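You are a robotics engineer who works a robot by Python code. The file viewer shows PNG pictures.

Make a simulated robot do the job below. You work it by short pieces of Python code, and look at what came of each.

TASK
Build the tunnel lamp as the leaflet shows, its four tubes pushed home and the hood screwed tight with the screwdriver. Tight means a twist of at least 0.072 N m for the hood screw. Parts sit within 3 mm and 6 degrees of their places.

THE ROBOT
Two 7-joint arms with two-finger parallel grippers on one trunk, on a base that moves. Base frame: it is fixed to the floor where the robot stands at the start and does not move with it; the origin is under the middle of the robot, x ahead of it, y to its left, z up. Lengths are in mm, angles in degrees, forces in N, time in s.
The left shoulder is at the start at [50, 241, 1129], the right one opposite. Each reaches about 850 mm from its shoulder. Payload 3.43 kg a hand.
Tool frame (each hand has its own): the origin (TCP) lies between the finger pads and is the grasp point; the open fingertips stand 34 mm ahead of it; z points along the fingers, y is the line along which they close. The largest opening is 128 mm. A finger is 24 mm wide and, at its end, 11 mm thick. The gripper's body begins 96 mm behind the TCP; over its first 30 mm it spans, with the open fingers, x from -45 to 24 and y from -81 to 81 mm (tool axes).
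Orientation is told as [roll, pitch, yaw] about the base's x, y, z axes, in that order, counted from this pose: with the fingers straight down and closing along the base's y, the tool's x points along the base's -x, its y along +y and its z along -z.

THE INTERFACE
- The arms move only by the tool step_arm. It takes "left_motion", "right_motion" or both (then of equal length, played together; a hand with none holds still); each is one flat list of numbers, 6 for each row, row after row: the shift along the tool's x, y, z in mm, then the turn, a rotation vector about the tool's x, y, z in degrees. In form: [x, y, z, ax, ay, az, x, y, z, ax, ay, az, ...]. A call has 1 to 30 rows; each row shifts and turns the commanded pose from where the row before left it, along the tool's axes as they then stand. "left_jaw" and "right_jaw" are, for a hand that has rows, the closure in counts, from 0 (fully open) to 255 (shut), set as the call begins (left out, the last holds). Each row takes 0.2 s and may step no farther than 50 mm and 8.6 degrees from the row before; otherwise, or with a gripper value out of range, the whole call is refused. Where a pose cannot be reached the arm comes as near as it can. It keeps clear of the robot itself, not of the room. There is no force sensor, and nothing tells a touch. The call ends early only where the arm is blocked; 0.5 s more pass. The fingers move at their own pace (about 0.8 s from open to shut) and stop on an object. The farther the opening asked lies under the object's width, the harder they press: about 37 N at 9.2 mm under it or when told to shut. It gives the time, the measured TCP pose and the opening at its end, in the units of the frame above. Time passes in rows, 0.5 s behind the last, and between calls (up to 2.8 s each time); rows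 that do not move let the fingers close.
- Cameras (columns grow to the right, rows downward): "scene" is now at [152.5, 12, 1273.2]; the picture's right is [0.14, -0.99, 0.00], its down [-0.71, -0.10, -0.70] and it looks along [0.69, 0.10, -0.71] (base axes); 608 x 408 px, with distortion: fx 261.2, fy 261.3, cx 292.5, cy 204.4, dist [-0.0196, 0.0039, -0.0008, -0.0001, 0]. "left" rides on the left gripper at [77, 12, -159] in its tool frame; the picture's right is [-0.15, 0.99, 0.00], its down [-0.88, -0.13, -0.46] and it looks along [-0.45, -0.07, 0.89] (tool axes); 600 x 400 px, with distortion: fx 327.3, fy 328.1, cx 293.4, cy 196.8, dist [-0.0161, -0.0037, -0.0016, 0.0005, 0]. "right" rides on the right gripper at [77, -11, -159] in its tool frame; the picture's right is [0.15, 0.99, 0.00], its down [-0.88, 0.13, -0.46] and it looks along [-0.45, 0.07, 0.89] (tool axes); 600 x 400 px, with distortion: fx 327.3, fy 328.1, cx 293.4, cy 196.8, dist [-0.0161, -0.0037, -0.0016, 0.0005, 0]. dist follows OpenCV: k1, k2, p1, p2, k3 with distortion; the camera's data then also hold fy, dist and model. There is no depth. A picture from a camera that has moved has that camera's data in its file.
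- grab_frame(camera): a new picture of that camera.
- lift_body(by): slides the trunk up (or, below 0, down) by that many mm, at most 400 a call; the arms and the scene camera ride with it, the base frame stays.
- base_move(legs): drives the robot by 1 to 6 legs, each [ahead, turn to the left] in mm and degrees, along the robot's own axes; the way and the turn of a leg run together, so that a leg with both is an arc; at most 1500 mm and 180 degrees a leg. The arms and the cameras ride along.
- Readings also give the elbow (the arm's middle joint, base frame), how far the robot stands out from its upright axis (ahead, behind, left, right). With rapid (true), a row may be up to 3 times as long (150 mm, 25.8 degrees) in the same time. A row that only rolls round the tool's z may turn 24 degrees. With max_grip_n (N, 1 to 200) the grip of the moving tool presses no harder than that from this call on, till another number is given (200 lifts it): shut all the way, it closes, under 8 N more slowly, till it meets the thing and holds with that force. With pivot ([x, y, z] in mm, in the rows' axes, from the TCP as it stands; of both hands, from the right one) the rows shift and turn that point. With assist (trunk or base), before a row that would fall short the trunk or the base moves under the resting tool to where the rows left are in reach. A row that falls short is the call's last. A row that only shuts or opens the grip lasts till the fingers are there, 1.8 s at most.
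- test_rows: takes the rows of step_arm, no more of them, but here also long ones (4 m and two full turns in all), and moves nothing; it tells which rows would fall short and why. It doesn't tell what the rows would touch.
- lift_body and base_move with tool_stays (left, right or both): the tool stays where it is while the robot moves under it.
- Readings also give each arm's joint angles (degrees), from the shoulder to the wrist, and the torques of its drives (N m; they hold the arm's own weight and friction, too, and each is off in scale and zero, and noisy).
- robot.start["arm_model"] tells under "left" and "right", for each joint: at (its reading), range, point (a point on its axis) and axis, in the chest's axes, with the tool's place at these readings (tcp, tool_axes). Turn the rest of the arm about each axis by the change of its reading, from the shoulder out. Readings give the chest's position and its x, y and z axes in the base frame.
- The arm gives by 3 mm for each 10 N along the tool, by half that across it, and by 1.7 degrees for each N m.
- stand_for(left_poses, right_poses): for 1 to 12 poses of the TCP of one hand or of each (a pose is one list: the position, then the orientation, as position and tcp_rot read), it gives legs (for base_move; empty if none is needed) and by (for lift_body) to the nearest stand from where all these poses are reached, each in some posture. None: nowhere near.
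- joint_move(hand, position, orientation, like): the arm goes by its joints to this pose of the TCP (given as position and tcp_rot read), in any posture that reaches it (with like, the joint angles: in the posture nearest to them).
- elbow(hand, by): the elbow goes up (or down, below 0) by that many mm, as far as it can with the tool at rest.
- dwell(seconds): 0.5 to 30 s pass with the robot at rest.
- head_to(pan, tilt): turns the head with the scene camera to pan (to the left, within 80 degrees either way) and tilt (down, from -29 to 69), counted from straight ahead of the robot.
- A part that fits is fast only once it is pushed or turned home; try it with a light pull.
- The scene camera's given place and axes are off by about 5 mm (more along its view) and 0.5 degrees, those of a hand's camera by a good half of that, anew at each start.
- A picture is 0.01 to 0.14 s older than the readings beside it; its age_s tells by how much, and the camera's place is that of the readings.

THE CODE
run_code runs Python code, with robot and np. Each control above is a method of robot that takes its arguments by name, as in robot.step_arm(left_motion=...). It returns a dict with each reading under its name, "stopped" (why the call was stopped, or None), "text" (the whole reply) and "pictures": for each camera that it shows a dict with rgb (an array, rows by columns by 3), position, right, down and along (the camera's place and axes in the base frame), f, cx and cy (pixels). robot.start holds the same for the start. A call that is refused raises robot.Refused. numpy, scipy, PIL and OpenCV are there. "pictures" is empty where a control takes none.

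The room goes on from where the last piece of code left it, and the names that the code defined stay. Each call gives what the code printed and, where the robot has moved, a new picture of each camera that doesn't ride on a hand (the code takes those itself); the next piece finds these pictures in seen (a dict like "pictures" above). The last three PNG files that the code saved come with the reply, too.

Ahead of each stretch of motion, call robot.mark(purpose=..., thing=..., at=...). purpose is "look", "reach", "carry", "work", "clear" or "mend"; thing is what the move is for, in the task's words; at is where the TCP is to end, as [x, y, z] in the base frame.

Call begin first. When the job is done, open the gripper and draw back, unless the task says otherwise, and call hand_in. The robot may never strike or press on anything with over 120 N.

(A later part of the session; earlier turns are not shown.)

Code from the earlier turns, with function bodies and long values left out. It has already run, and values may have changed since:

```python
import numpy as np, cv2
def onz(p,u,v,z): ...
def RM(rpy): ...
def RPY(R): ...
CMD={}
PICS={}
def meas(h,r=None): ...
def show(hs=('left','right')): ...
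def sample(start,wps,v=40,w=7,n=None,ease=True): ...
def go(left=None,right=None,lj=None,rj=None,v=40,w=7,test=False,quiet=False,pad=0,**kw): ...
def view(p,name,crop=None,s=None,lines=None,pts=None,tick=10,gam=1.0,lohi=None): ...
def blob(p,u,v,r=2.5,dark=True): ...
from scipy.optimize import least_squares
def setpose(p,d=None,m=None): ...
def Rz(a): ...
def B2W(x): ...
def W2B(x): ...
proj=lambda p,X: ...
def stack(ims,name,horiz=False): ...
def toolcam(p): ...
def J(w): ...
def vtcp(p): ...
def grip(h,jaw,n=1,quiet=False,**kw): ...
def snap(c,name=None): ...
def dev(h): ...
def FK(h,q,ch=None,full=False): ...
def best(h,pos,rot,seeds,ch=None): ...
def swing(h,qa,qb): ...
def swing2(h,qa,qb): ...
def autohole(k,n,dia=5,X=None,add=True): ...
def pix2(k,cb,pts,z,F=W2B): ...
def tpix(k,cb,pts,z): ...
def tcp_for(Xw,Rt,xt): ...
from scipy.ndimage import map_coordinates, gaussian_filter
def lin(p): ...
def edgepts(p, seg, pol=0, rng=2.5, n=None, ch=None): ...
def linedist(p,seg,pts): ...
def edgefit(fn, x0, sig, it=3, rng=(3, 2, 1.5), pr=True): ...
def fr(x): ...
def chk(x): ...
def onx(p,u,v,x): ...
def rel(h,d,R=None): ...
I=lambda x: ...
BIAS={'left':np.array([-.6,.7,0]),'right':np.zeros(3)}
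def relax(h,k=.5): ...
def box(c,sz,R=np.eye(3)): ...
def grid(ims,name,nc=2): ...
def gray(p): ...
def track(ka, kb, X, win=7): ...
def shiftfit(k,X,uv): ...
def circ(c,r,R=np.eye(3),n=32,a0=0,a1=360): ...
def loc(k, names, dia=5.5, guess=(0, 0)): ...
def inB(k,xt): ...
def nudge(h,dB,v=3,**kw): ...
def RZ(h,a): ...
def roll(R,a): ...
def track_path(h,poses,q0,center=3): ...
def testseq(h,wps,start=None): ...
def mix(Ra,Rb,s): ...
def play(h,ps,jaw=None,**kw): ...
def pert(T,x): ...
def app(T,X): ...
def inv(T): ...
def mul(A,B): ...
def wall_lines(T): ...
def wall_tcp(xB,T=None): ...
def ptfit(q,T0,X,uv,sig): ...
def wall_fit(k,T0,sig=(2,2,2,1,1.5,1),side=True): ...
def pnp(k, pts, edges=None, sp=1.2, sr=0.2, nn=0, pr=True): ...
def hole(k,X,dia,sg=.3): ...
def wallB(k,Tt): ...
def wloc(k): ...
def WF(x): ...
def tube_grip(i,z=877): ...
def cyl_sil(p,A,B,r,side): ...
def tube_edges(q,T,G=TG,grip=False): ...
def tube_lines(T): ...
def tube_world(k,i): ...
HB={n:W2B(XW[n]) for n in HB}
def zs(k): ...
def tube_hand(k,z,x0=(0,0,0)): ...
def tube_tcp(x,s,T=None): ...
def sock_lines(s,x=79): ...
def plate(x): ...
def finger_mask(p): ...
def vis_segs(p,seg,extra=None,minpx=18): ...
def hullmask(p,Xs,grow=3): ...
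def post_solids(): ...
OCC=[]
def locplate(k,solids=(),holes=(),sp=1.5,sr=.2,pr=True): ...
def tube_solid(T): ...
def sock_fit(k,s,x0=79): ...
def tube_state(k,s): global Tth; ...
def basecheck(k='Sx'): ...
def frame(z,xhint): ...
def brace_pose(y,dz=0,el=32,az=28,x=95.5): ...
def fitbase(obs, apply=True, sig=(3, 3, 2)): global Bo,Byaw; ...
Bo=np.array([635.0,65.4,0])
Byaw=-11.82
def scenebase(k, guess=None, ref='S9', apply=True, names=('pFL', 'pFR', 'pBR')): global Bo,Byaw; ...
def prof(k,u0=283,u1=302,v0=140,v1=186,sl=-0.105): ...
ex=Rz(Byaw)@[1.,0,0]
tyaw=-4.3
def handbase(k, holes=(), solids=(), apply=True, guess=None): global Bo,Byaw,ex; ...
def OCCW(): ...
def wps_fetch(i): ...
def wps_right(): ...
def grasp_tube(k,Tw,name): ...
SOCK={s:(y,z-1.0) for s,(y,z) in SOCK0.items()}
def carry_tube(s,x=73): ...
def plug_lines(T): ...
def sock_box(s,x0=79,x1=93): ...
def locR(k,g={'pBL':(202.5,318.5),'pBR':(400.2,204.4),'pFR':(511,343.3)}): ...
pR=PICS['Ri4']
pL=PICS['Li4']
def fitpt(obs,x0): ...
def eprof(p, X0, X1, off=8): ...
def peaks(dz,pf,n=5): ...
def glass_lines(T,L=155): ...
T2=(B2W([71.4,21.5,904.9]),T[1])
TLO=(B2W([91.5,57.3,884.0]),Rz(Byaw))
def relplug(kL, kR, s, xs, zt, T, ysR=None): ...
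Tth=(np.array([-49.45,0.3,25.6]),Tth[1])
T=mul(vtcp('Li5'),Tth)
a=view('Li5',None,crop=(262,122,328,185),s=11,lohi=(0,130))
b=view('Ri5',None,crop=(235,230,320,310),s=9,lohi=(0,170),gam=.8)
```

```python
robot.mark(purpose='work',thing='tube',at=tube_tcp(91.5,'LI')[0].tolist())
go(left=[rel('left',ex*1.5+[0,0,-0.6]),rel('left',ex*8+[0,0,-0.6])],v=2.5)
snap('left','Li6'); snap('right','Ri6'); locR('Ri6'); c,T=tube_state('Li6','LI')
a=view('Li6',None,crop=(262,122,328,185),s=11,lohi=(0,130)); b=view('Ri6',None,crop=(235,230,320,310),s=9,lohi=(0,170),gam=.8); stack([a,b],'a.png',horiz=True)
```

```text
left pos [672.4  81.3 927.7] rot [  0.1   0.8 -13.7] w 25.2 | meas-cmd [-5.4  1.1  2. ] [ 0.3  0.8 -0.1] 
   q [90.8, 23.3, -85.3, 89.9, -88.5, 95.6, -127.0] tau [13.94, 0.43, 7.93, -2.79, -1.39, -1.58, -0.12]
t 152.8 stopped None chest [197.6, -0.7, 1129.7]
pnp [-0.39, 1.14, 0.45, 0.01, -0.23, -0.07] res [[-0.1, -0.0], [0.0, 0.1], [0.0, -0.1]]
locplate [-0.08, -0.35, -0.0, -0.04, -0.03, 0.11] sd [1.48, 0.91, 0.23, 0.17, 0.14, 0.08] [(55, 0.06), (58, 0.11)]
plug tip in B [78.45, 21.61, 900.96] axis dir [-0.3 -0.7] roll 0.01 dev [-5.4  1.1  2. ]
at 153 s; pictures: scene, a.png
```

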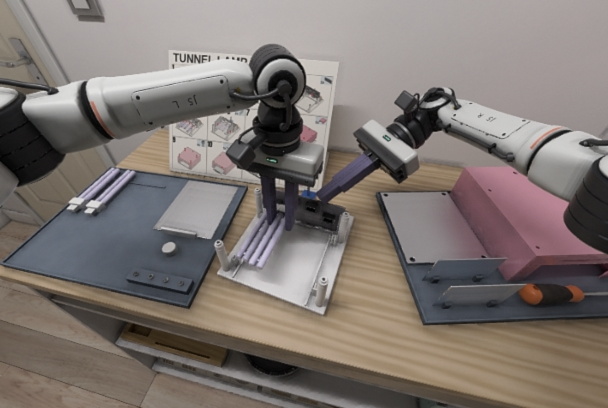

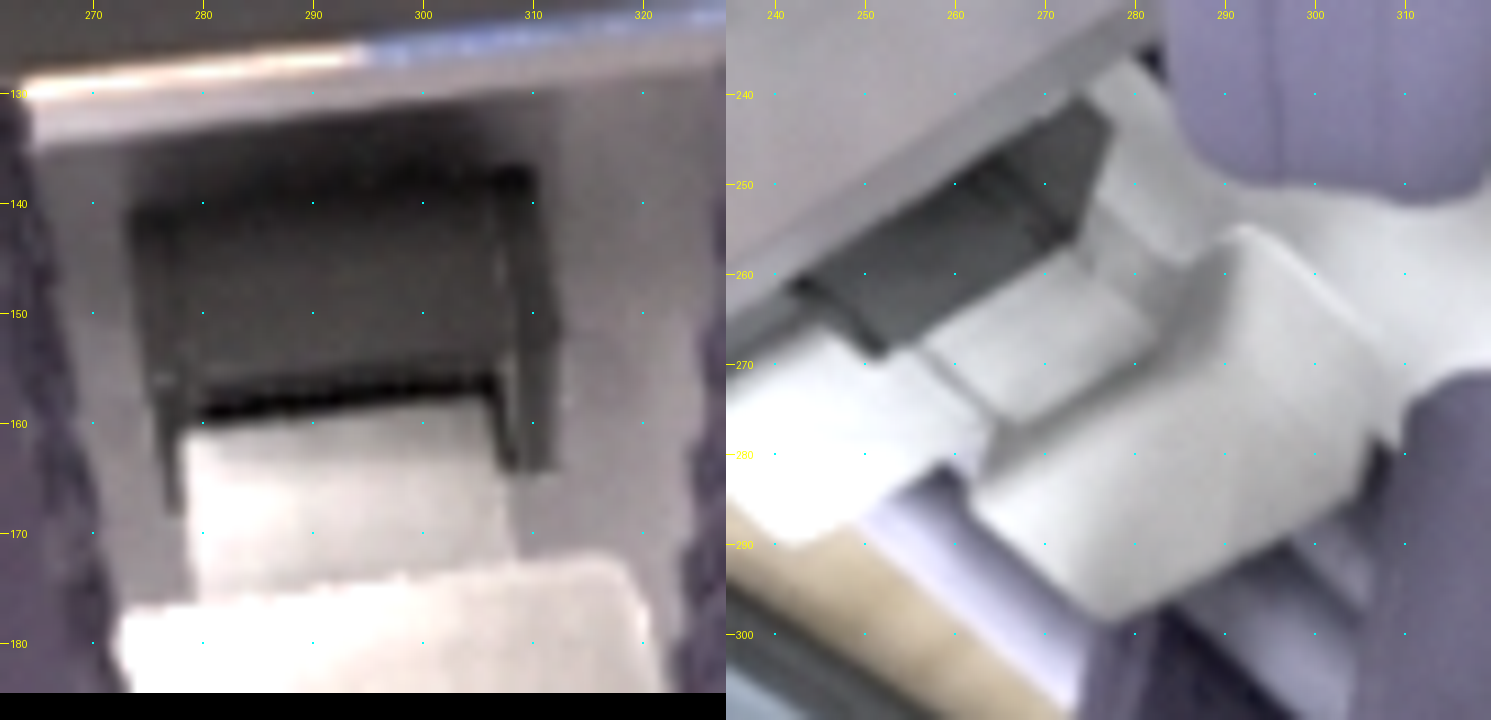

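```python
ey=Rz(Byaw)@[0,1.,0]
robot.mark(purpose='mend',thing='tube',at=rel('left',-ex*5+[0,0,2.3])[0].tolist())
go(left=[rel('left',-ex*5.0+[0,0,2.3]-ey*0.3)],v=2.5)
snap('left','Li7'); snap('right','Ri7'); locR('Ri7'); c,T=tube_state('Li7','LI')
a=view('Li7',None,crop=(262,122,328,185),s=11,lohi=(0,130)); b=view('Ri7',None,crop=(235,230,320,310),s=9,lohi=(0,170),gam=.8); stack([a,b],'a.png',horiz=True)
vs,pf=prof('Li7',v0=130,v1=165); print(dict(zip(vs.tolist(),np.round(pf).astype(int).tolist())))
```

```text
left pos [672.   81.7 929.1] rot [  0.    0.  -13.8] w 25.2 | meas-cmd [-0.9  0.6  1.1] [ 0.   0.  -0.2] 
   q [91.0, 23.9, -85.1, 91.3, -88.8, 95.3, -126.4] tau [13.13, 0.86, 7.05, -0.11, -0.02, 0.09, 0.05]
t 154.0 stopped None chest [197.8, -0.2, 1128.9]
pnp [-0.29, 0.96, -0.16, -0.07, -0.15, -0.07] res [[-0.0, -0.1], [0.0, 0.1], [0.0, -0.1]]
locplate [-0.09, -0.37, 0.3, -0.03, 0.04, 0.14] sd [1.48, 0.9, 0.24, 0.17, 0.14, 0.08] [(55, 0.07), (57, 0.1)]
plug tip in B [76.83, 20.78, 902.92] axis dir [-0.5 -0.1] roll -0.16 dev [-0.9  0.6  1.1]
{130: 117, 131: 94, 132: 91, 133: 89, 134: 69, 135: 39, 136: 25, 137: 23, 138: 20, 139: 18, 140: 16, 141: 15, 142: 16, 143: 19, 144: 22, 145: 26, 146: 29, 147: 31, 148: 34, 149: 35, 150: 36, 151: 37, 152: 38, 153: 39, 154: 40, 155: 41, 156: 44, 157: 40, 158: 28, 159: 54, 160: 100, 161: 115, 162: 118, 163: 122, 164: 126}
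at 154 s; pictures: scene, a.png
```

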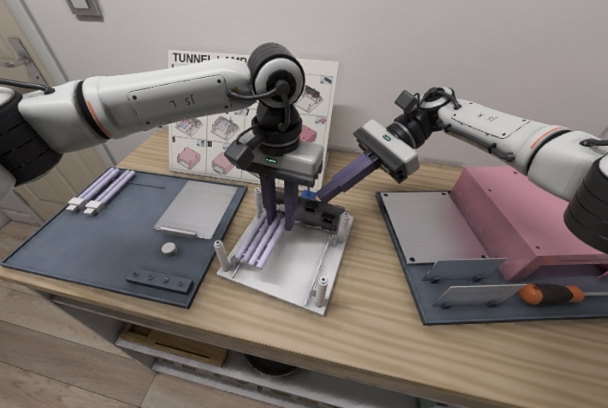

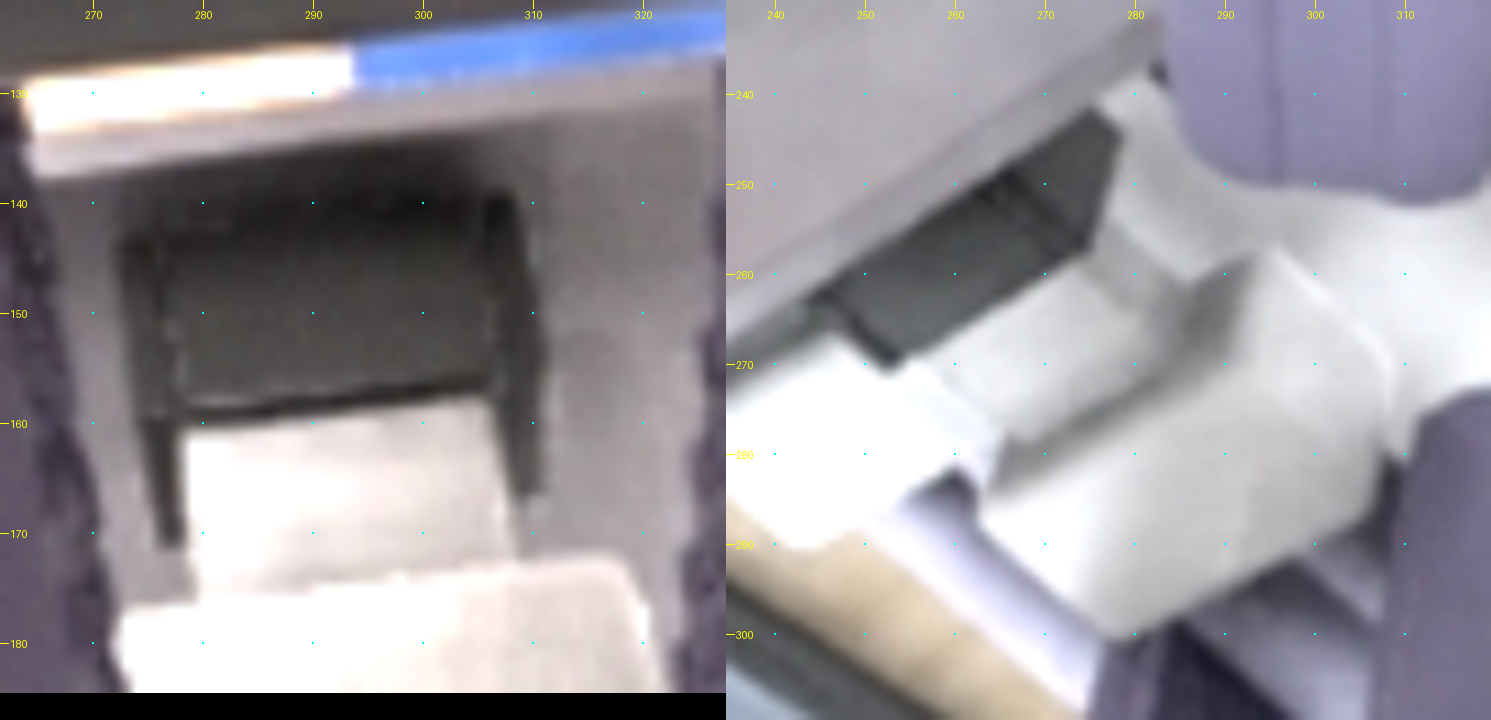

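```python
robot.mark(purpose='work',thing='tube',at=rel('left',ex*14)[0].tolist())
go(left=[rel('left',ex*4.5)],v=2.3)
snap('left','Li8'); snap('right','Ri8'); c,T=tube_state('Li8','LI')
a=view('Li8',None,crop=(262,122,328,185),s=11,lohi=(0,130)); b=view('Ri8',None,crop=(235,230,320,310),s=9,lohi=(0,170),gam=.8); stack([a,b],'a.png',horiz=True)
```

```text
left pos [676.9  80.6 927.6] rot [ -0.2   0.3 -13.9] w 25.2 | meas-cmd [-0.4  0.6 -0.4] [-0.1  0.3 -0.3] 
   q [91.0, 23.2, -85.2, 89.6, -88.8, 95.3, -127.4] tau [13.2, 0.72, 7.26, -0.54, -0.31, 0.17, 0.12]
t 155.0 stopped None chest [197.8, -0.3, 1128.9]
locplate [-0.01, -0.05, 0.34, -0.01, 0.0, 0.2] sd [1.47, 0.88, 0.23, 0.16, 0.14, 0.08] [(52, 0.08), (59, 0.1)]
plug tip in B [82.77, 20.52, 902.72] axis dir [-0.5 -0.2] roll -0.16 dev [-0.4  0.6 -0.4]
at 155 s; pictures: scene, a.png
```

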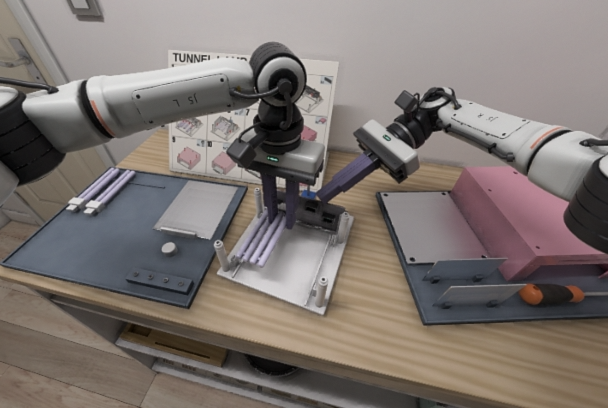

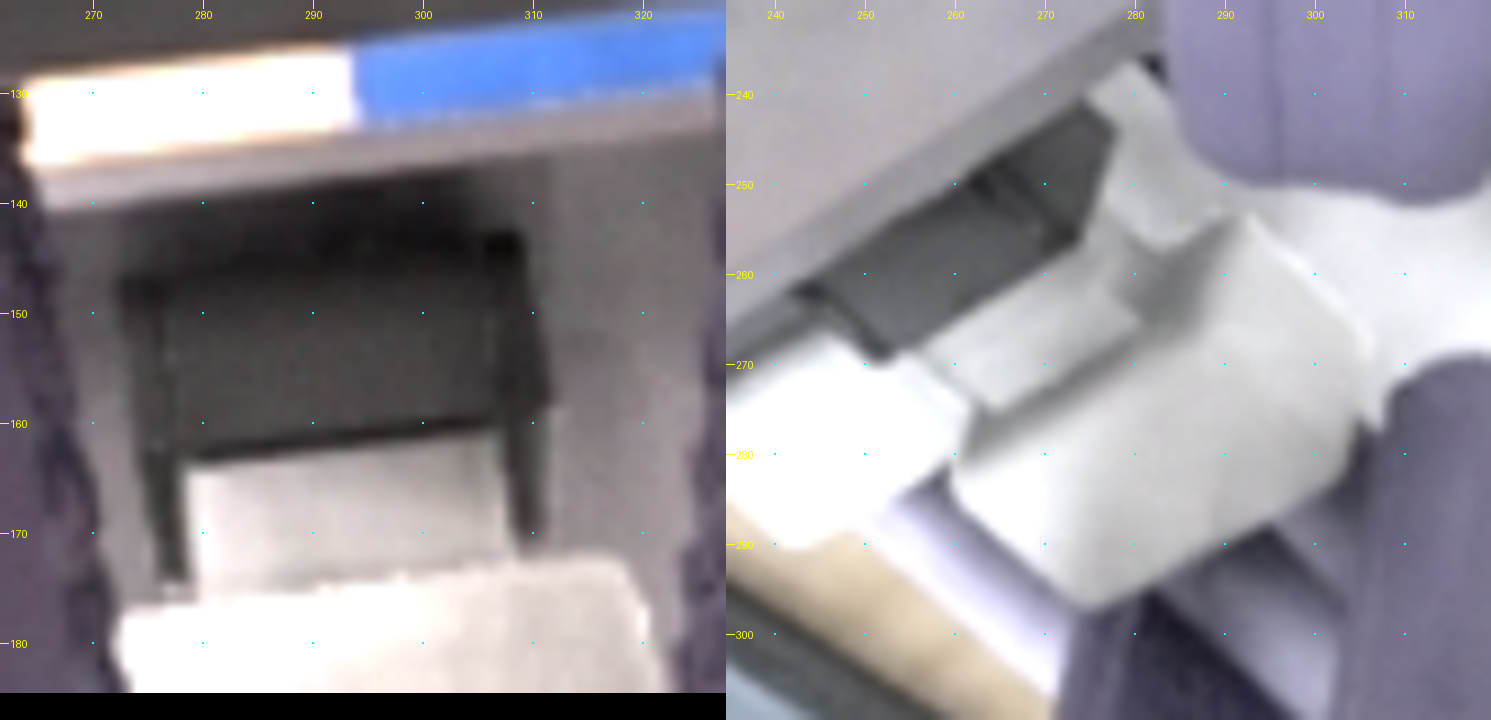

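```python
go(left=[rel('left',ex*16.5)],v=3)
print('right dev',dev('right'))
snap('left','Li9'); snap('right','Ri9')
vs,pf=prof('Li9',v0=148,v1=180); print(dict(zip(vs.tolist(),np.round(pf).astype(int).tolist())))
a=view('Li9',None,crop=(262,122,328,185),s=11,lohi=(0,130)); b=view('Ri9',None,crop=(235,230,320,310),s=9,lohi=(0,170),gam=.8); stack([a,b],'a.png',horiz=True)
```

```text
left pos [689.   77.4 929.7] rot [  0.    1.  -14.3] w 25.3 | meas-cmd [-4.3  1.2  1.7] [ 0.2  1.  -0.7] 
   q [91.0, 21.2, -85.3, 85.2, -88.6, 95.8, -130.4] tau [14.76, -0.12, 8.85, -3.35, -1.59, -2.68, 0.34]
t 156.6 stopped None chest [197.3, 0.3, 1130.2]
right dev [-3.9  0.   8.9]
{148: 80, 149: 76, 150: 56, 151: 31, 152: 21, 153: 19, 154: 17, 155: 15, 156: 14, 157: 13, 158: 15, 159: 16, 160: 19, 161: 21, 162: 23, 163: 26, 164: 29, 165: 30, 166: 31, 167: 32, 168: 32, 169: 32, 170: 32, 171: 33, 172: 33, 173: 28, 174: 36, 175: 85, 176: 122, 177: 128, 178: 127, 179: 125}
at 157 s; pictures: scene, a.png
```

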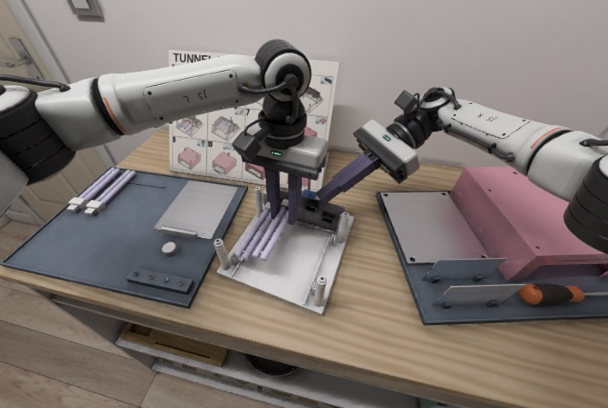

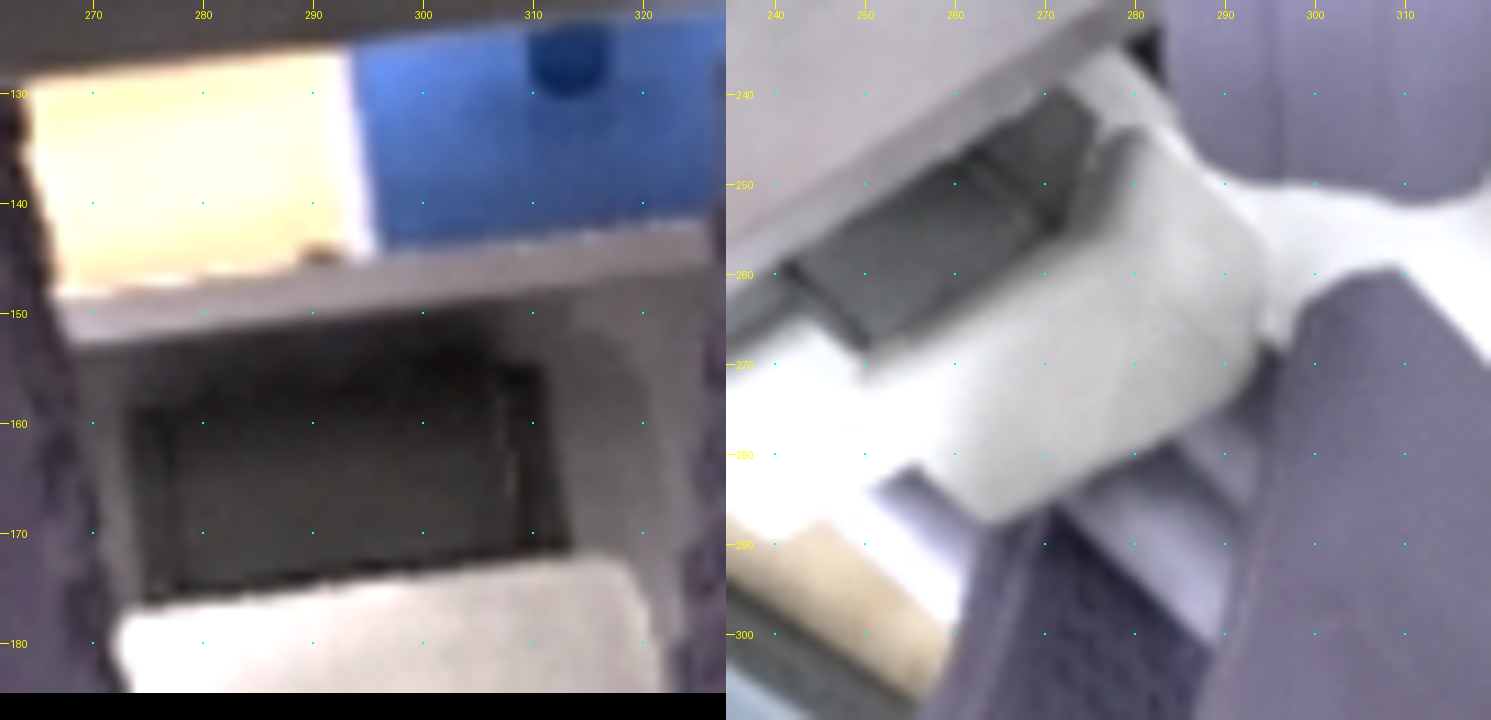

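```python
go(left=[rel('left',-ex*8.5)],v=3)
snap('left','Li10')
vs,pf=prof('Li10',v0=148,v1=180); print(dict(zip(vs.tolist(),np.round(pf).astype(int).tolist())))
stack([view(k,None,crop=(262,122,328,185),s=11,lohi=(0,130)) for k in ('Li9','Li10')],'a.png',horiz=True)
```

```text
left pos [686.6  77.2 927.3] rot [  0.    0.1 -14.2] w 25.2 | meas-cmd [ 1.6 -1.  -0.7] [ 0.   0.1 -0.6] 
   q [91.0, 22.1, -85.2, 87.1, -89.2, 95.2, -129.2] tau [12.68, 0.19, 7.44, 1.32, 0.44, 0.29, 0.46]
t 157.7 stopped None chest [199.7, 0.6, 1129.4]
{148: 85, 149: 82, 150: 60, 151: 36, 152: 27, 153: 25, 154: 23, 155: 21, 156: 19, 157: 17, 158: 17, 159: 20, 160: 22, 161: 24, 162: 26, 163: 29, 164: 32, 165: 34, 166: 34, 167: 34, 168: 35, 169: 35, 170: 36, 171: 36, 172: 36, 173: 30, 174: 38, 175: 90, 176: 131, 177: 138, 178: 138, 179: 136}
at 158 s; pictures: scene, a.png
```

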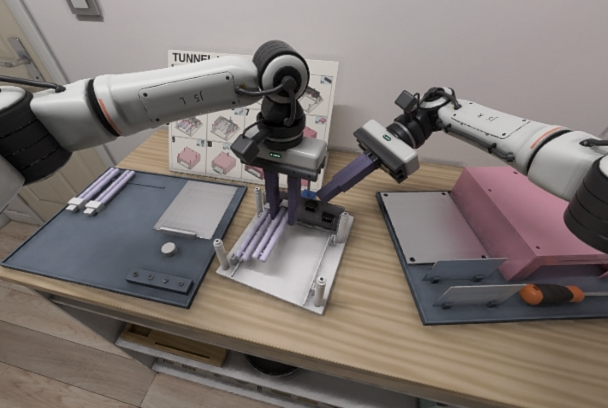

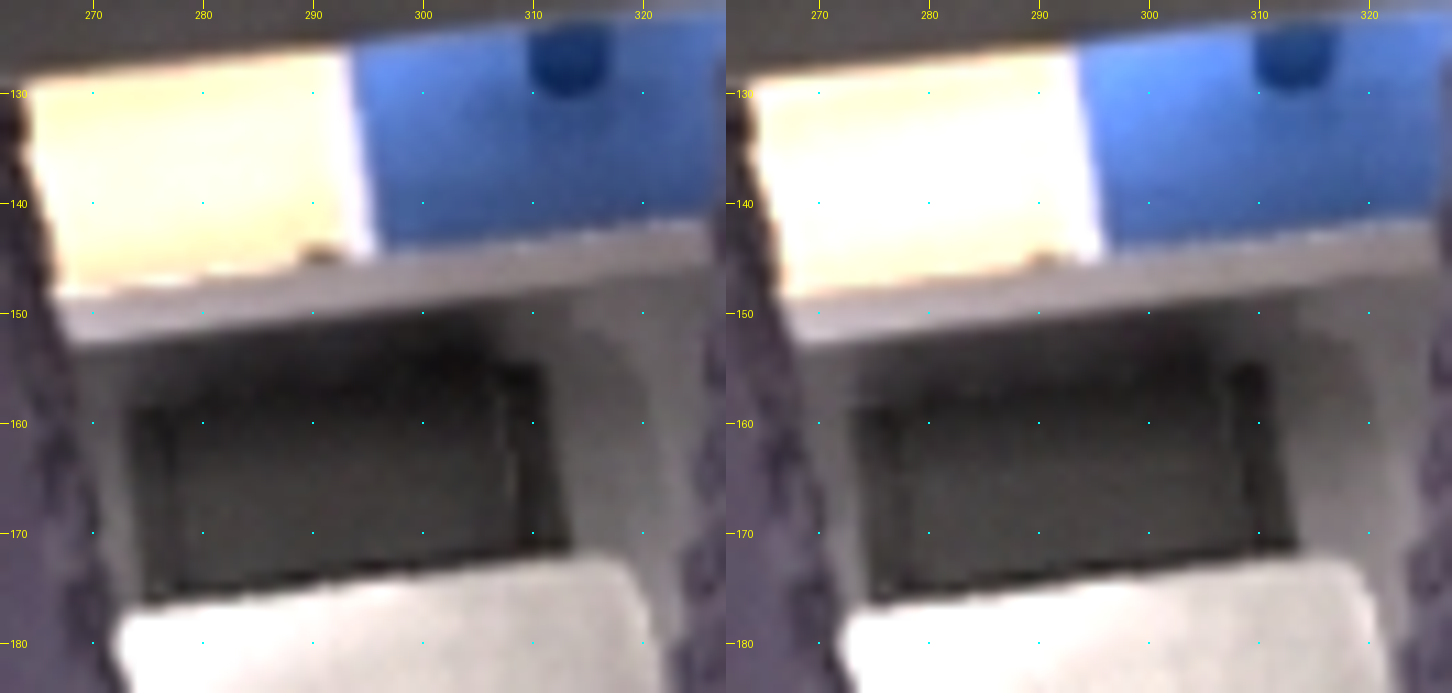

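```python
PLACED=['LO','LI']
handbase('Li10',solids=[tube_solid(mul(vtcp('Li10'),Tth))],apply=False)
def release_and_fetch(i,w=32):
    p,R=meas('left')
    robot.mark(purpose='clear',thing='tube',at=(p+[0,0,30]).tolist())
    go(left=[(p+[0,0,0.5],R)],v=5,quiet=True)
    grip('left',J(w))
    p0,R0_=CMD['left']; g=tube_grip(i,897); Rg=RM([0,0,180+tyaw]); mid=(p0+g)/2
    W=[(p0+[-1,0,22],R0_,14),(p0+[-5,12,60],Rz(12)@R0_),([mid[0],mid[1],1000],RM([0,0,85])),(g+[0,-8,45],Rz(-8)@Rg),(g+[-1.5,1,-1],Rg,25)]
    print(len(sample(CMD['left'],W,44,8)))
    robot.mark(purpose='reach',thing='tube',at=g.tolist())
    go(left=W,v=44,w=8)
tyaw=-3.7
release_and_fetch(2)
snap('left','Lj1'); snap('right','Rj1'); snap('scene','S13')
Tw=tube_world('Lj1',2); print(Tw[0],RPY(Tw[1]@np.diag([-1.,1,-1])), vtcp('Lj1')[0],zs('Lj1'))
view('Lj1','a.png',crop=(180,100,440,400),s=3,lines=tube_lines(Tw))
setpose(PICS['Rj1']); view('Rj1','b.png',s=2,pts=B2W(list(HB.values())))
```

```text
handbase [0.46, 1.92, -0.76, 0.52, -0.0, 0.07] -> [640.85, 70.18] -14.38 holes [] [(48, 0.09), (61, 0.11)]
left width 32.0 None t 159.1
28
left pos [724.7 522.7 895.9] rot [  0.1   0.1 176. ] w 32.0 | meas-cmd [-0.7 -0.8 -0.1] [-0.1 -0.1 -0.3] 
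   q [88.9, 58.8, -87.6, 57.3, -91.1, 90.9, -5.5] tau [10.77, 1.2, 5.61, 0.94, -0.04, -0.05, 0.01]
t 165.3 stopped None chest [198.8, 1.0, 1130.1]
fit [0.96, 2.22, -0.05, 0.1, 0.06] sd [0.13, 0.09, 0.06, 0.05, 0.09]
 res [0.0, -0.0, 0.0, 0.0, -0.0, -0.1, 0.0]
[680.  527.8 848.7] [  0.    0.  176.3] [725.2 524.8 896.4] [896.4 895.9 895.9]
a.png crop (180, 100) scale 3
b.png crop (0, 0) scale 2
at 165 s; pictures: scene, a.png, b.png
```

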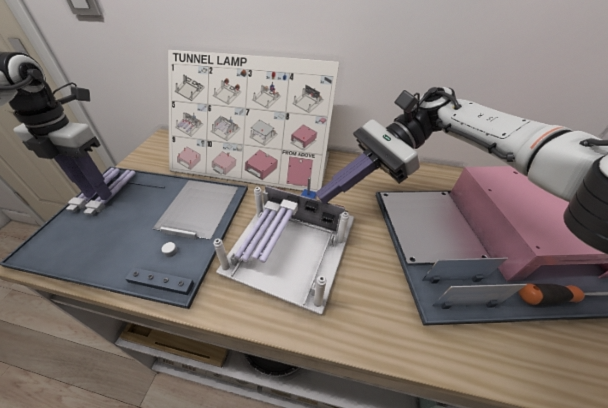

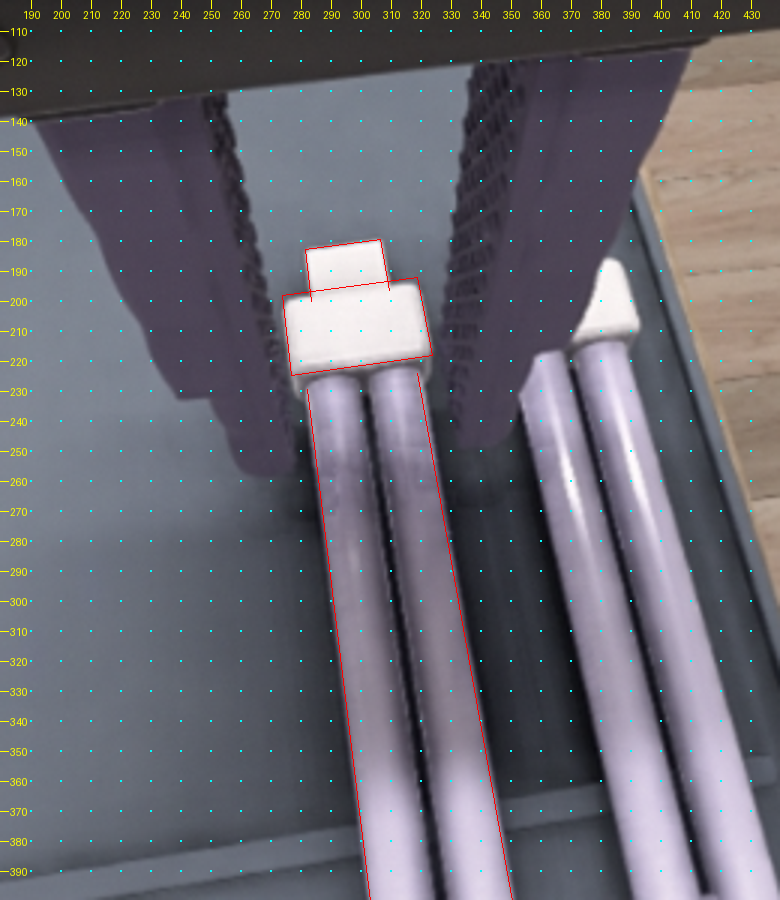

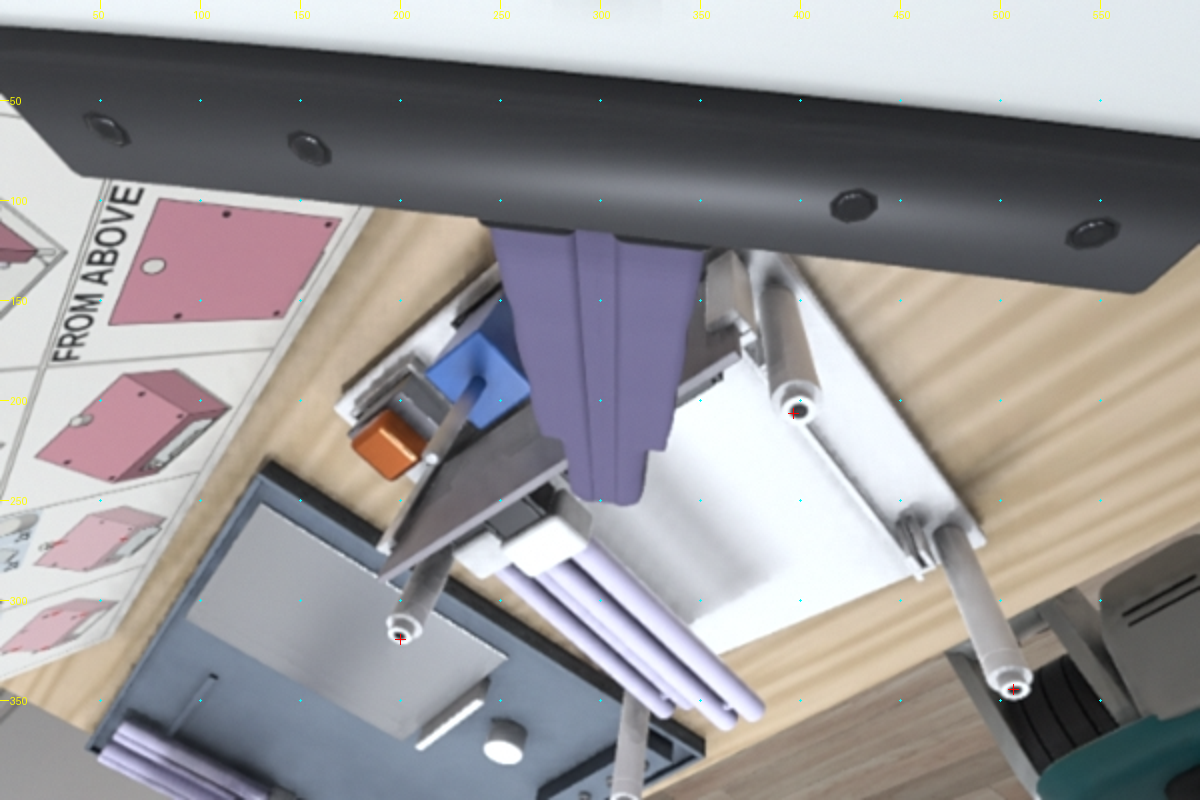

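```python
RREF={k:np.array(PICS['Ri4'][k]) for k in ('position','right','down','along')}
def rightbase(k,g,apply=True):
    global Bo,Byaw,ex,ey
    p=PICS[k]; p.update(RREF); A=[];Bq=[]
    # static check against Ri4
    st=[np.round(np.array(blob(p,*uv,r=2.5))-blob(PICS['Ri4'],*uv,r=2.5),2).tolist() for uv in ((113.5,107),(89.5,158),(164.5,112))]
    for n,uv in g.items():
        b=blob(p,*uv,r={'pBL':2.6,'pBR':4.5,'pFR':2.8}[n]); A.append(onz(p,*b,HB[n][2])); Bq.append(HB[n]); g[n]=b
    A=np.array(A);Bq=np.array(Bq)
    s=least_squares(lambda x:(Bq@Rz(x[2]).T+[x[0],x[1],0]-A)[:,:2].ravel(),[Bo[0],Bo[1],Byaw])
    print('rightbase',np.round(s.x,2).tolist(),'res',np.round(s.fun,1).tolist(),'static',st)
    if apply: Bo=np.array([s.x[0],s.x[1],0]); Byaw=s.x[2]; ex=Rz(Byaw)@[1.,0,0]; ey=Rz(Byaw)@[0,1.,0]; OCC[:]=OCCW()
    return g
GR=rightbase('Rj1',{'pBL':(199.7,317.5),'pBR':(399,205),'pFR':(506.7,344.7)})
T=grasp_tube('Lj1',Tw,'Lj2')
view(toolcam('Lj2'),'a.png',crop=(200,110,420,400),s=3,lines=tube_lines(T))
```

```text
rightbase [642.02, 69.66, -14.37] res [-0.0, -0.1, -0.1, 0.1, 0.1, -0.0] static [[-0.04, 0.01], [-0.01, -0.01], [-0.05, 0.04]]
d [  2.7  -0.2 -21.1] dyaw 0.16645827737252716
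left pos [728.8 521.3 875.7] rot [  0.2   0.1 176. ] w 32.0 | meas-cmd [ 1.  -1.7  0.8] [-0.2 -0.1 -0.4] 
   q [86.6, 57.9, -87.7, 56.4, -91.0, 88.5, -5.6] tau [10.99, 0.86, 5.52, 0.63, -0.03, -0.05, 0.13]
t 166.5 stopped None chest [198.8, 1.0, 1130.1]
fit [-0.51, -1.18, -0.18, 0.11, 0.05] sd [0.12, 0.08, 0.05, 0.04, 0.08]
 res [0.0, -0.0, 0.0, 0.1, -0.1, -0.1, 0.1]
in hand [-48.5  -1.2  28.1] [875.6 875.7 876. ]
a.png crop (200, 110) scale 3
at 167 s; pictures: scene, a.png
```

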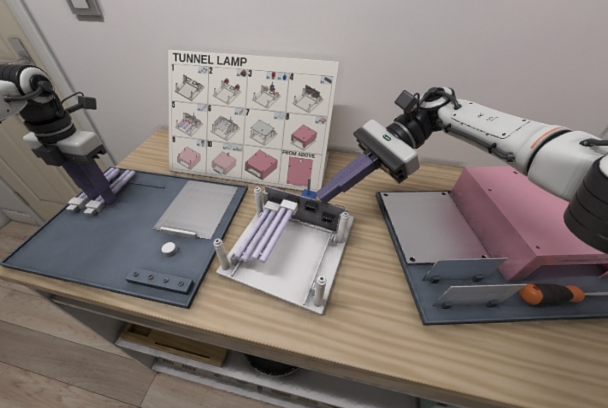

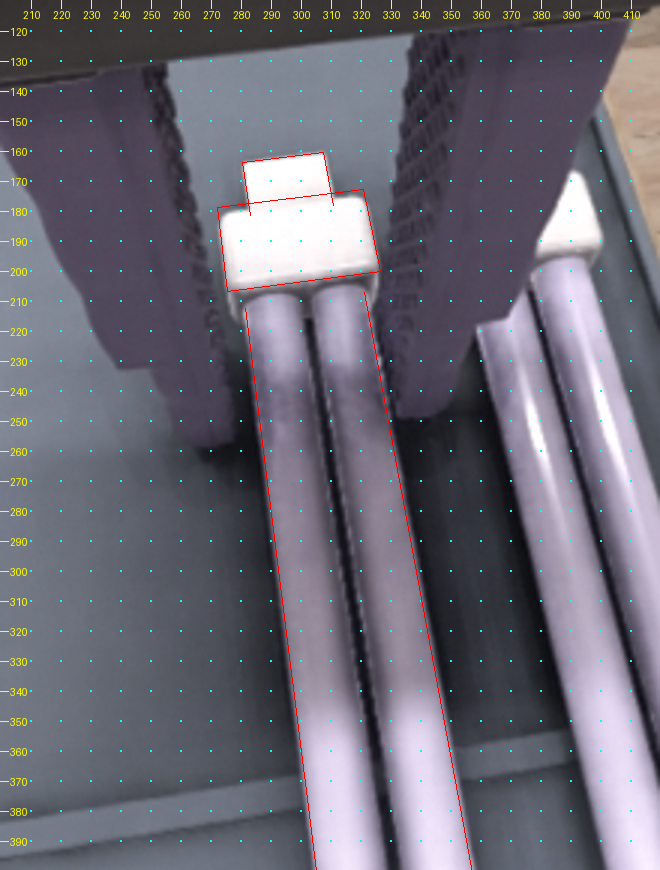

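```python
def take_and_carry(s,T0,n1,n2,x=73.5):
    global Tth
    grip('left',255,max_grip_n=28)
    snap('left',n1); T1=tube_hand(n1,T0[0][2]); sh=T0[0][0]-T1[0][0]
    Tth=tube_hand(n1,T0[0][2]-sh*0.95); print('in hand',Tth[0],'shift',sh)
    W=carry_tube(s,x); print(len(sample(CMD['left'],W,44,8)))
    r=go(left=W,v=44,w=8,test=True)
    if 'every row is in reach' not in r['text']: return
    robot.mark(purpose='carry',thing='tube',at=tube_tcp(92,s)[0].tolist())
    go(left=W,v=44,w=8)
    snap('left',n2); c,T=tube_state(n2,s); print('target',SOCK[s],zs(n2))
    return c,T
BIAS['left']=np.array([0.5,-0.3,-0.3])
c,T=take_and_carry('RO',T,'Lj3','Lj4')
snap('right','Rj4')
view('Lj4','a.png',crop=(262,122,328,185),s=14,lohi=(0,150),lines=sock_lines('RO',77.5)+tube_lines(T))
view('Rj4','b.png',crop=(260,130,480,340),s=4)
```

```text
left width 25.1 None t 168.0
fit [-0.84, 0.68, -0.55, 0.14, 0.11] sd [0.12, 0.08, 0.05, 0.04, 0.08]
 res [0.0, -0.0, 0.0, 0.1, -0.0, -0.1, 0.0]
fit [-0.63, 0.69, -0.55, 0.12, 0.1] sd [0.12, 0.08, 0.05, 0.04, 0.08]
 res [0.0, -0.0, 0.0, 0.1, -0.0, -0.1, 0.1]
in hand [-48.6   0.7  27.8] shift 0.3356838524790149
30
30 every row is in reach
left pos [650.8   7.2 912.5] rot [  0.   -0.1 -15. ] w 25.1 | meas-cmd [-1.4  0.1  0.3] [-0.  -0.1 -0.1] 
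   q [89.4, 13.1, -85.8, 88.5, -90.7, 93.9, -119.7] tau [12.2, -0.04, 6.74, 0.21, -0.06, 0.05, 0.08]
t 174.3 stopped None chest [198.8, 1.0, 1130.1]
locplate [0.0, 0.01, -0.0, 0.0, 0.0, 0.0] sd [1.47, 0.85, 1.47, 0.18, 0.19, 0.12] [(47, 0.09)]
plug tip in B [72.07, -57.37, 885.47] axis dir [-0.   0.2] roll -0.13 dev [-1.4  0.1  0.3]
target (-57.7, 884.7) [913.1 912.5 913.3]
a.png crop (262, 122) scale 14
b.png crop (260, 130) scale 4
at 174 s; pictures: scene, a.png, b.png
```

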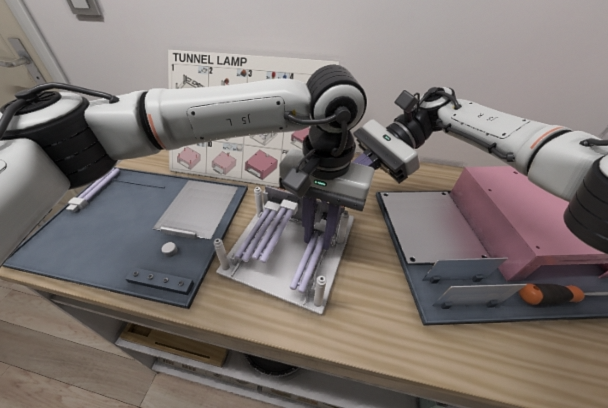

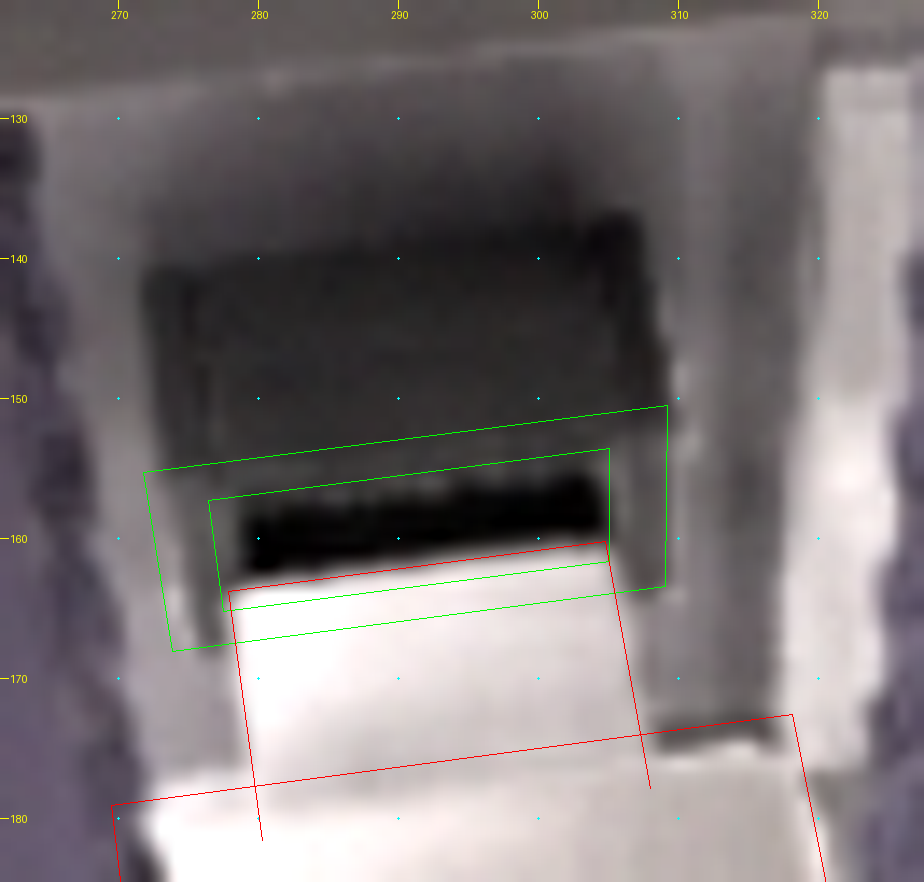

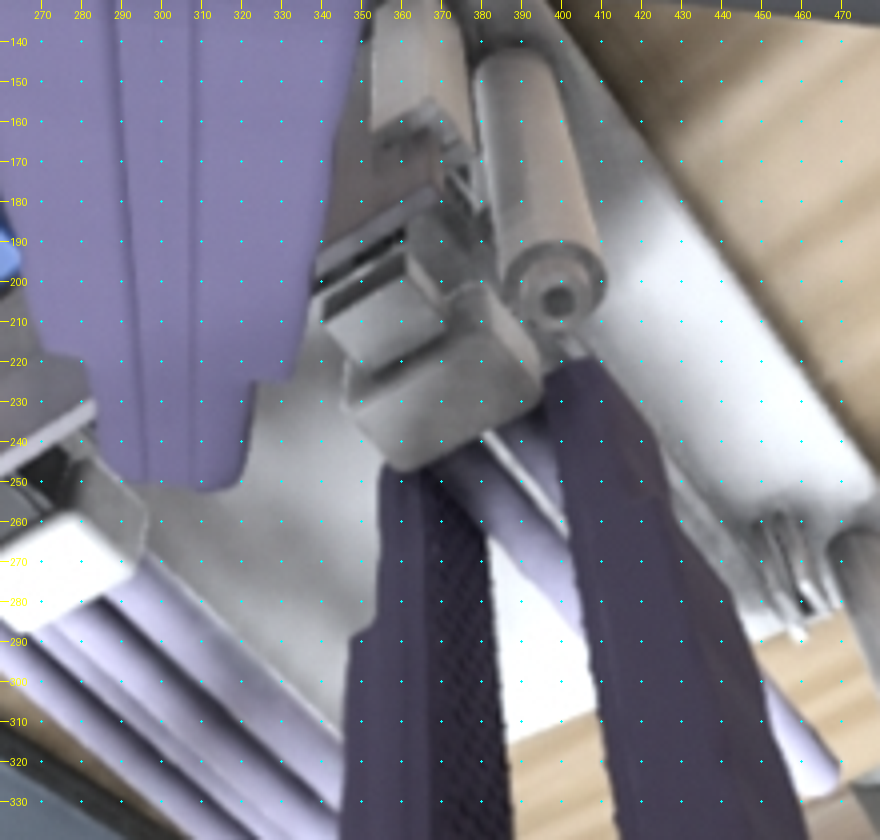

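```python
robot.mark(purpose='work',thing='tube',at=tube_tcp(92,'RO')[0].tolist())
go(left=[rel('left',ex*5.5-ey*0.3+[0,0,-0.3])],v=2.5)
snap('left','Lj5'); snap('right','Rj5'); c,T=tube_state('Lj5','RO')
a=view('Lj5',None,crop=(262,122,328,185),s=11,lohi=(0,130)); b=view('Rj5',None,crop=(325,170,405,250),s=9,lohi=(0,190),gam=.8); stack([a,b],'a.png',horiz=True)
```

```text
left pos [656.3   7.1 912. ] rot [ -0.1   0.  -15. ] w 25.1 | meas-cmd [-1.2  1.7  0.1] [-0.1  0.  -0.1] 
   q [89.4, 12.5, -85.9, 86.9, -90.7, 93.9, -120.8] tau [12.93, 0.32, 6.91, -0.51, -0.12, 0.22, 0.07]
t 175.7 stopped None chest [198.8, 1.0, 1130.1]
locplate [0.1, 0.38, -0.09, 0.03, -0.01, 0.0] sd [1.47, 0.87, 1.47, 0.18, 0.19, 0.11] [(51, 0.11)]
plug tip in B [77.53, -57.35, 884.13] axis dir [-0.1  0.2] roll -0.08 dev [-1.2  1.7  0.1]
at 176 s; pictures: scene, a.png
```

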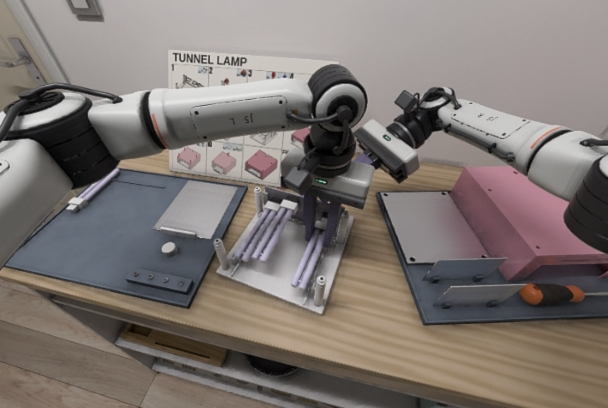

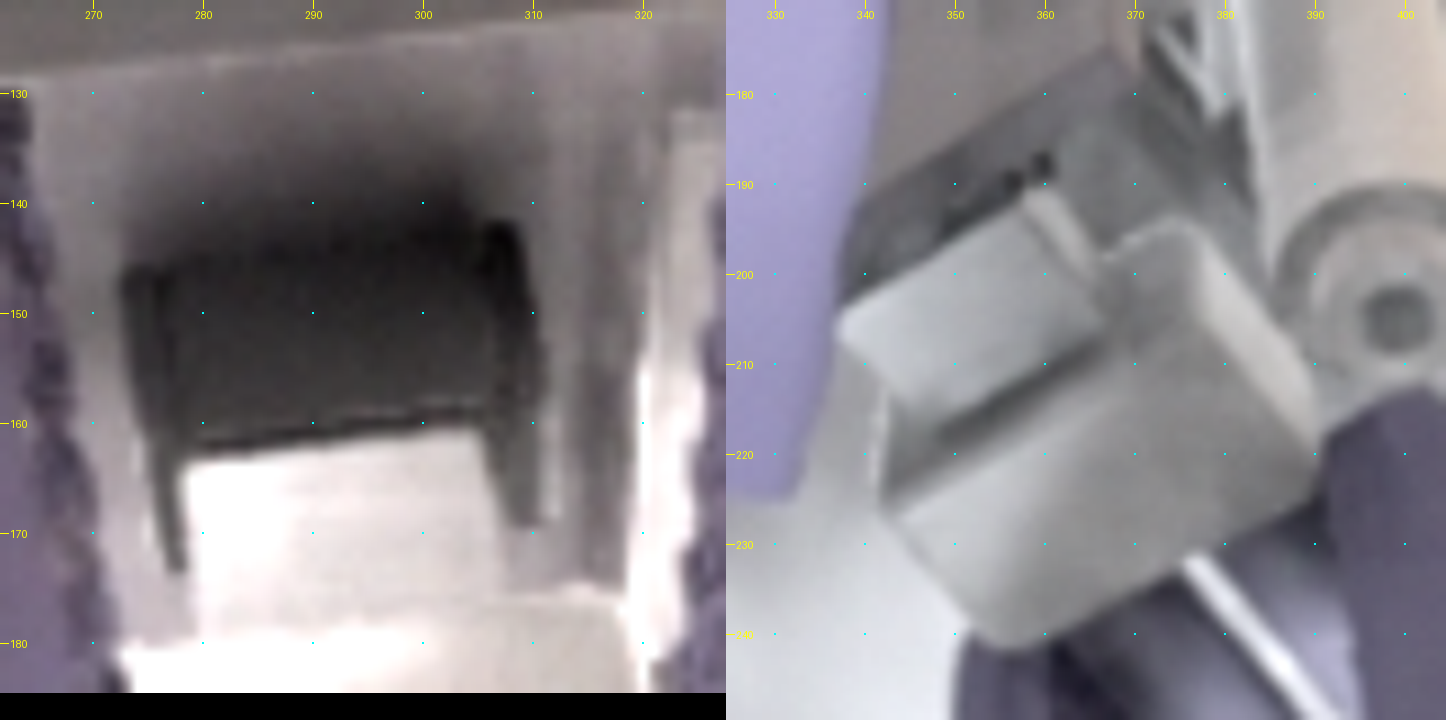

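```python
go(left=[rel('left',ex*0.3-ey*0.7)+(1,),rel('left',ex*4.5-ey*0.7)],v=2.3)
snap('left','Lj6'); snap('right','Rj6'); c,T=tube_state('Lj6','RO')
a=view('Lj6',None,crop=(262,122,328,185),s=11,lohi=(0,130)); b=view('Rj6',None,crop=(325,170,405,250),s=9,lohi=(0,190),gam=.8); stack([a,b],'a.png',horiz=True)
```

```text
left pos [660.5   4.1 912.6] rot [  0.   -0.1 -14.9] w 25.1 | meas-cmd [-1.2  0.5  0.7] [-0.  -0.1  0. ] 
   q [89.5, 11.7, -85.9, 85.3, -90.8, 93.9, -121.5] tau [13.23, 0.12, 7.26, 0.41, -0.05, -0.11, 0.04]
t 176.7 stopped None chest [198.9, 1.0, 1130.1]
locplate [0.15, 0.61, -0.14, 0.05, -0.01, 0.02] sd [1.48, 0.9, 1.48, 0.19, 0.2, 0.11] [(51, 0.1)]
plug tip in B [82.28, -58.53, 884.78] axis dir [0.  0.1] roll 0.03 dev [-1.2  0.5  0.7]
at 177 s; pictures: scene, a.png
```

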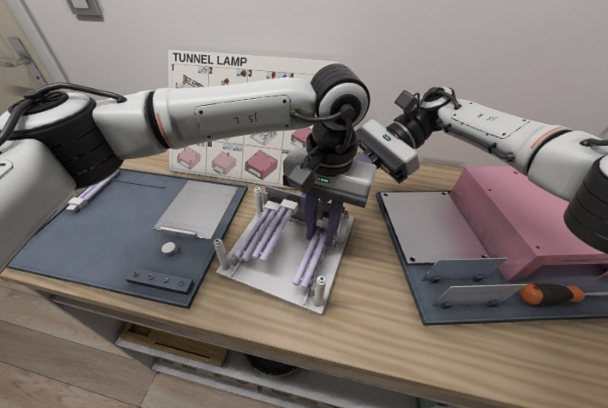

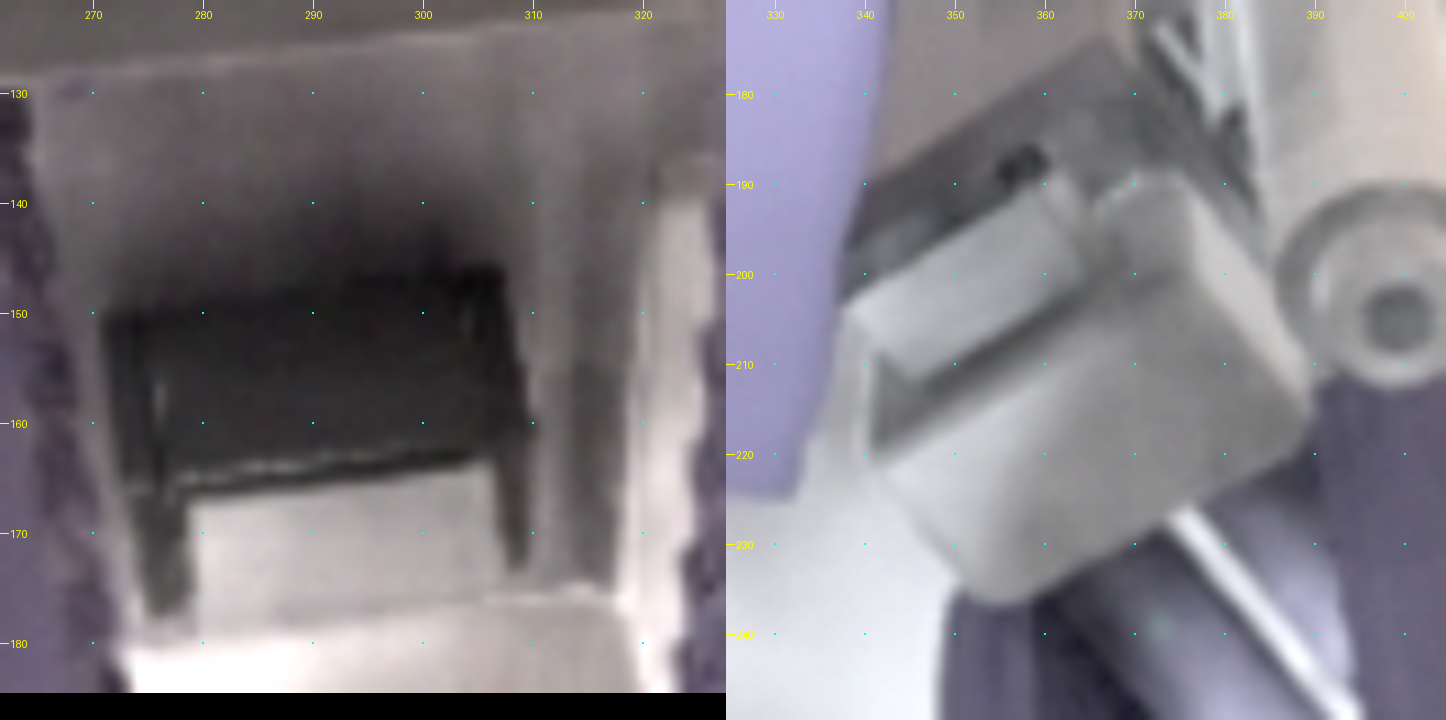

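```python
go(left=[rel('left',ex*16+ey*0.3)],v=3)
print('right dev',dev('right'))
snap('left','Lj7'); snap('right','Rj7')
vs,pf=prof('Lj7',v0=150,v1=184); print(dict(zip(vs.tolist(),np.round(pf).astype(int).tolist())))
a=view('Lj7',None,crop=(262,122,328,185),s=11,lohi=(0,130)); b=view('Rj7',None,crop=(325,160,405,240),s=9,lohi=(0,190),gam=.8); stack([a,b],'a.png',horiz=True)
```

```text
left pos [671.1   2.5 912.3] rot [  0.1   0.6 -14.6] w 25.1 | meas-cmd [-6.1  2.6  0.4] [0.2 0.6 0.3] 
   q [89.5, 9.9, -86.0, 80.7, -90.4, 94.3, -123.9] tau [15.57, 1.21, 8.21, -3.53, -2.01, -2.23, -0.33]
t 178.4 stopped None chest [197.5, 0.7, 1128.3]
right dev [-4.1  0.   8.4]
{150: 41, 151: 39, 152: 36, 153: 34, 154: 31, 155: 29, 156: 27, 157: 25, 158: 24, 159: 21, 160: 17, 161: 17, 162: 18, 163: 18, 164: 19, 165: 19, 166: 20, 167: 21, 168: 22, 169: 23, 170: 24, 171: 25, 172: 25, 173: 26, 174: 26, 175: 28, 176: 32, 177: 37, 178: 68, 179: 99, 180: 111, 181: 113, 182: 110, 183: 107}
at 178 s; pictures: scene, a.png
```

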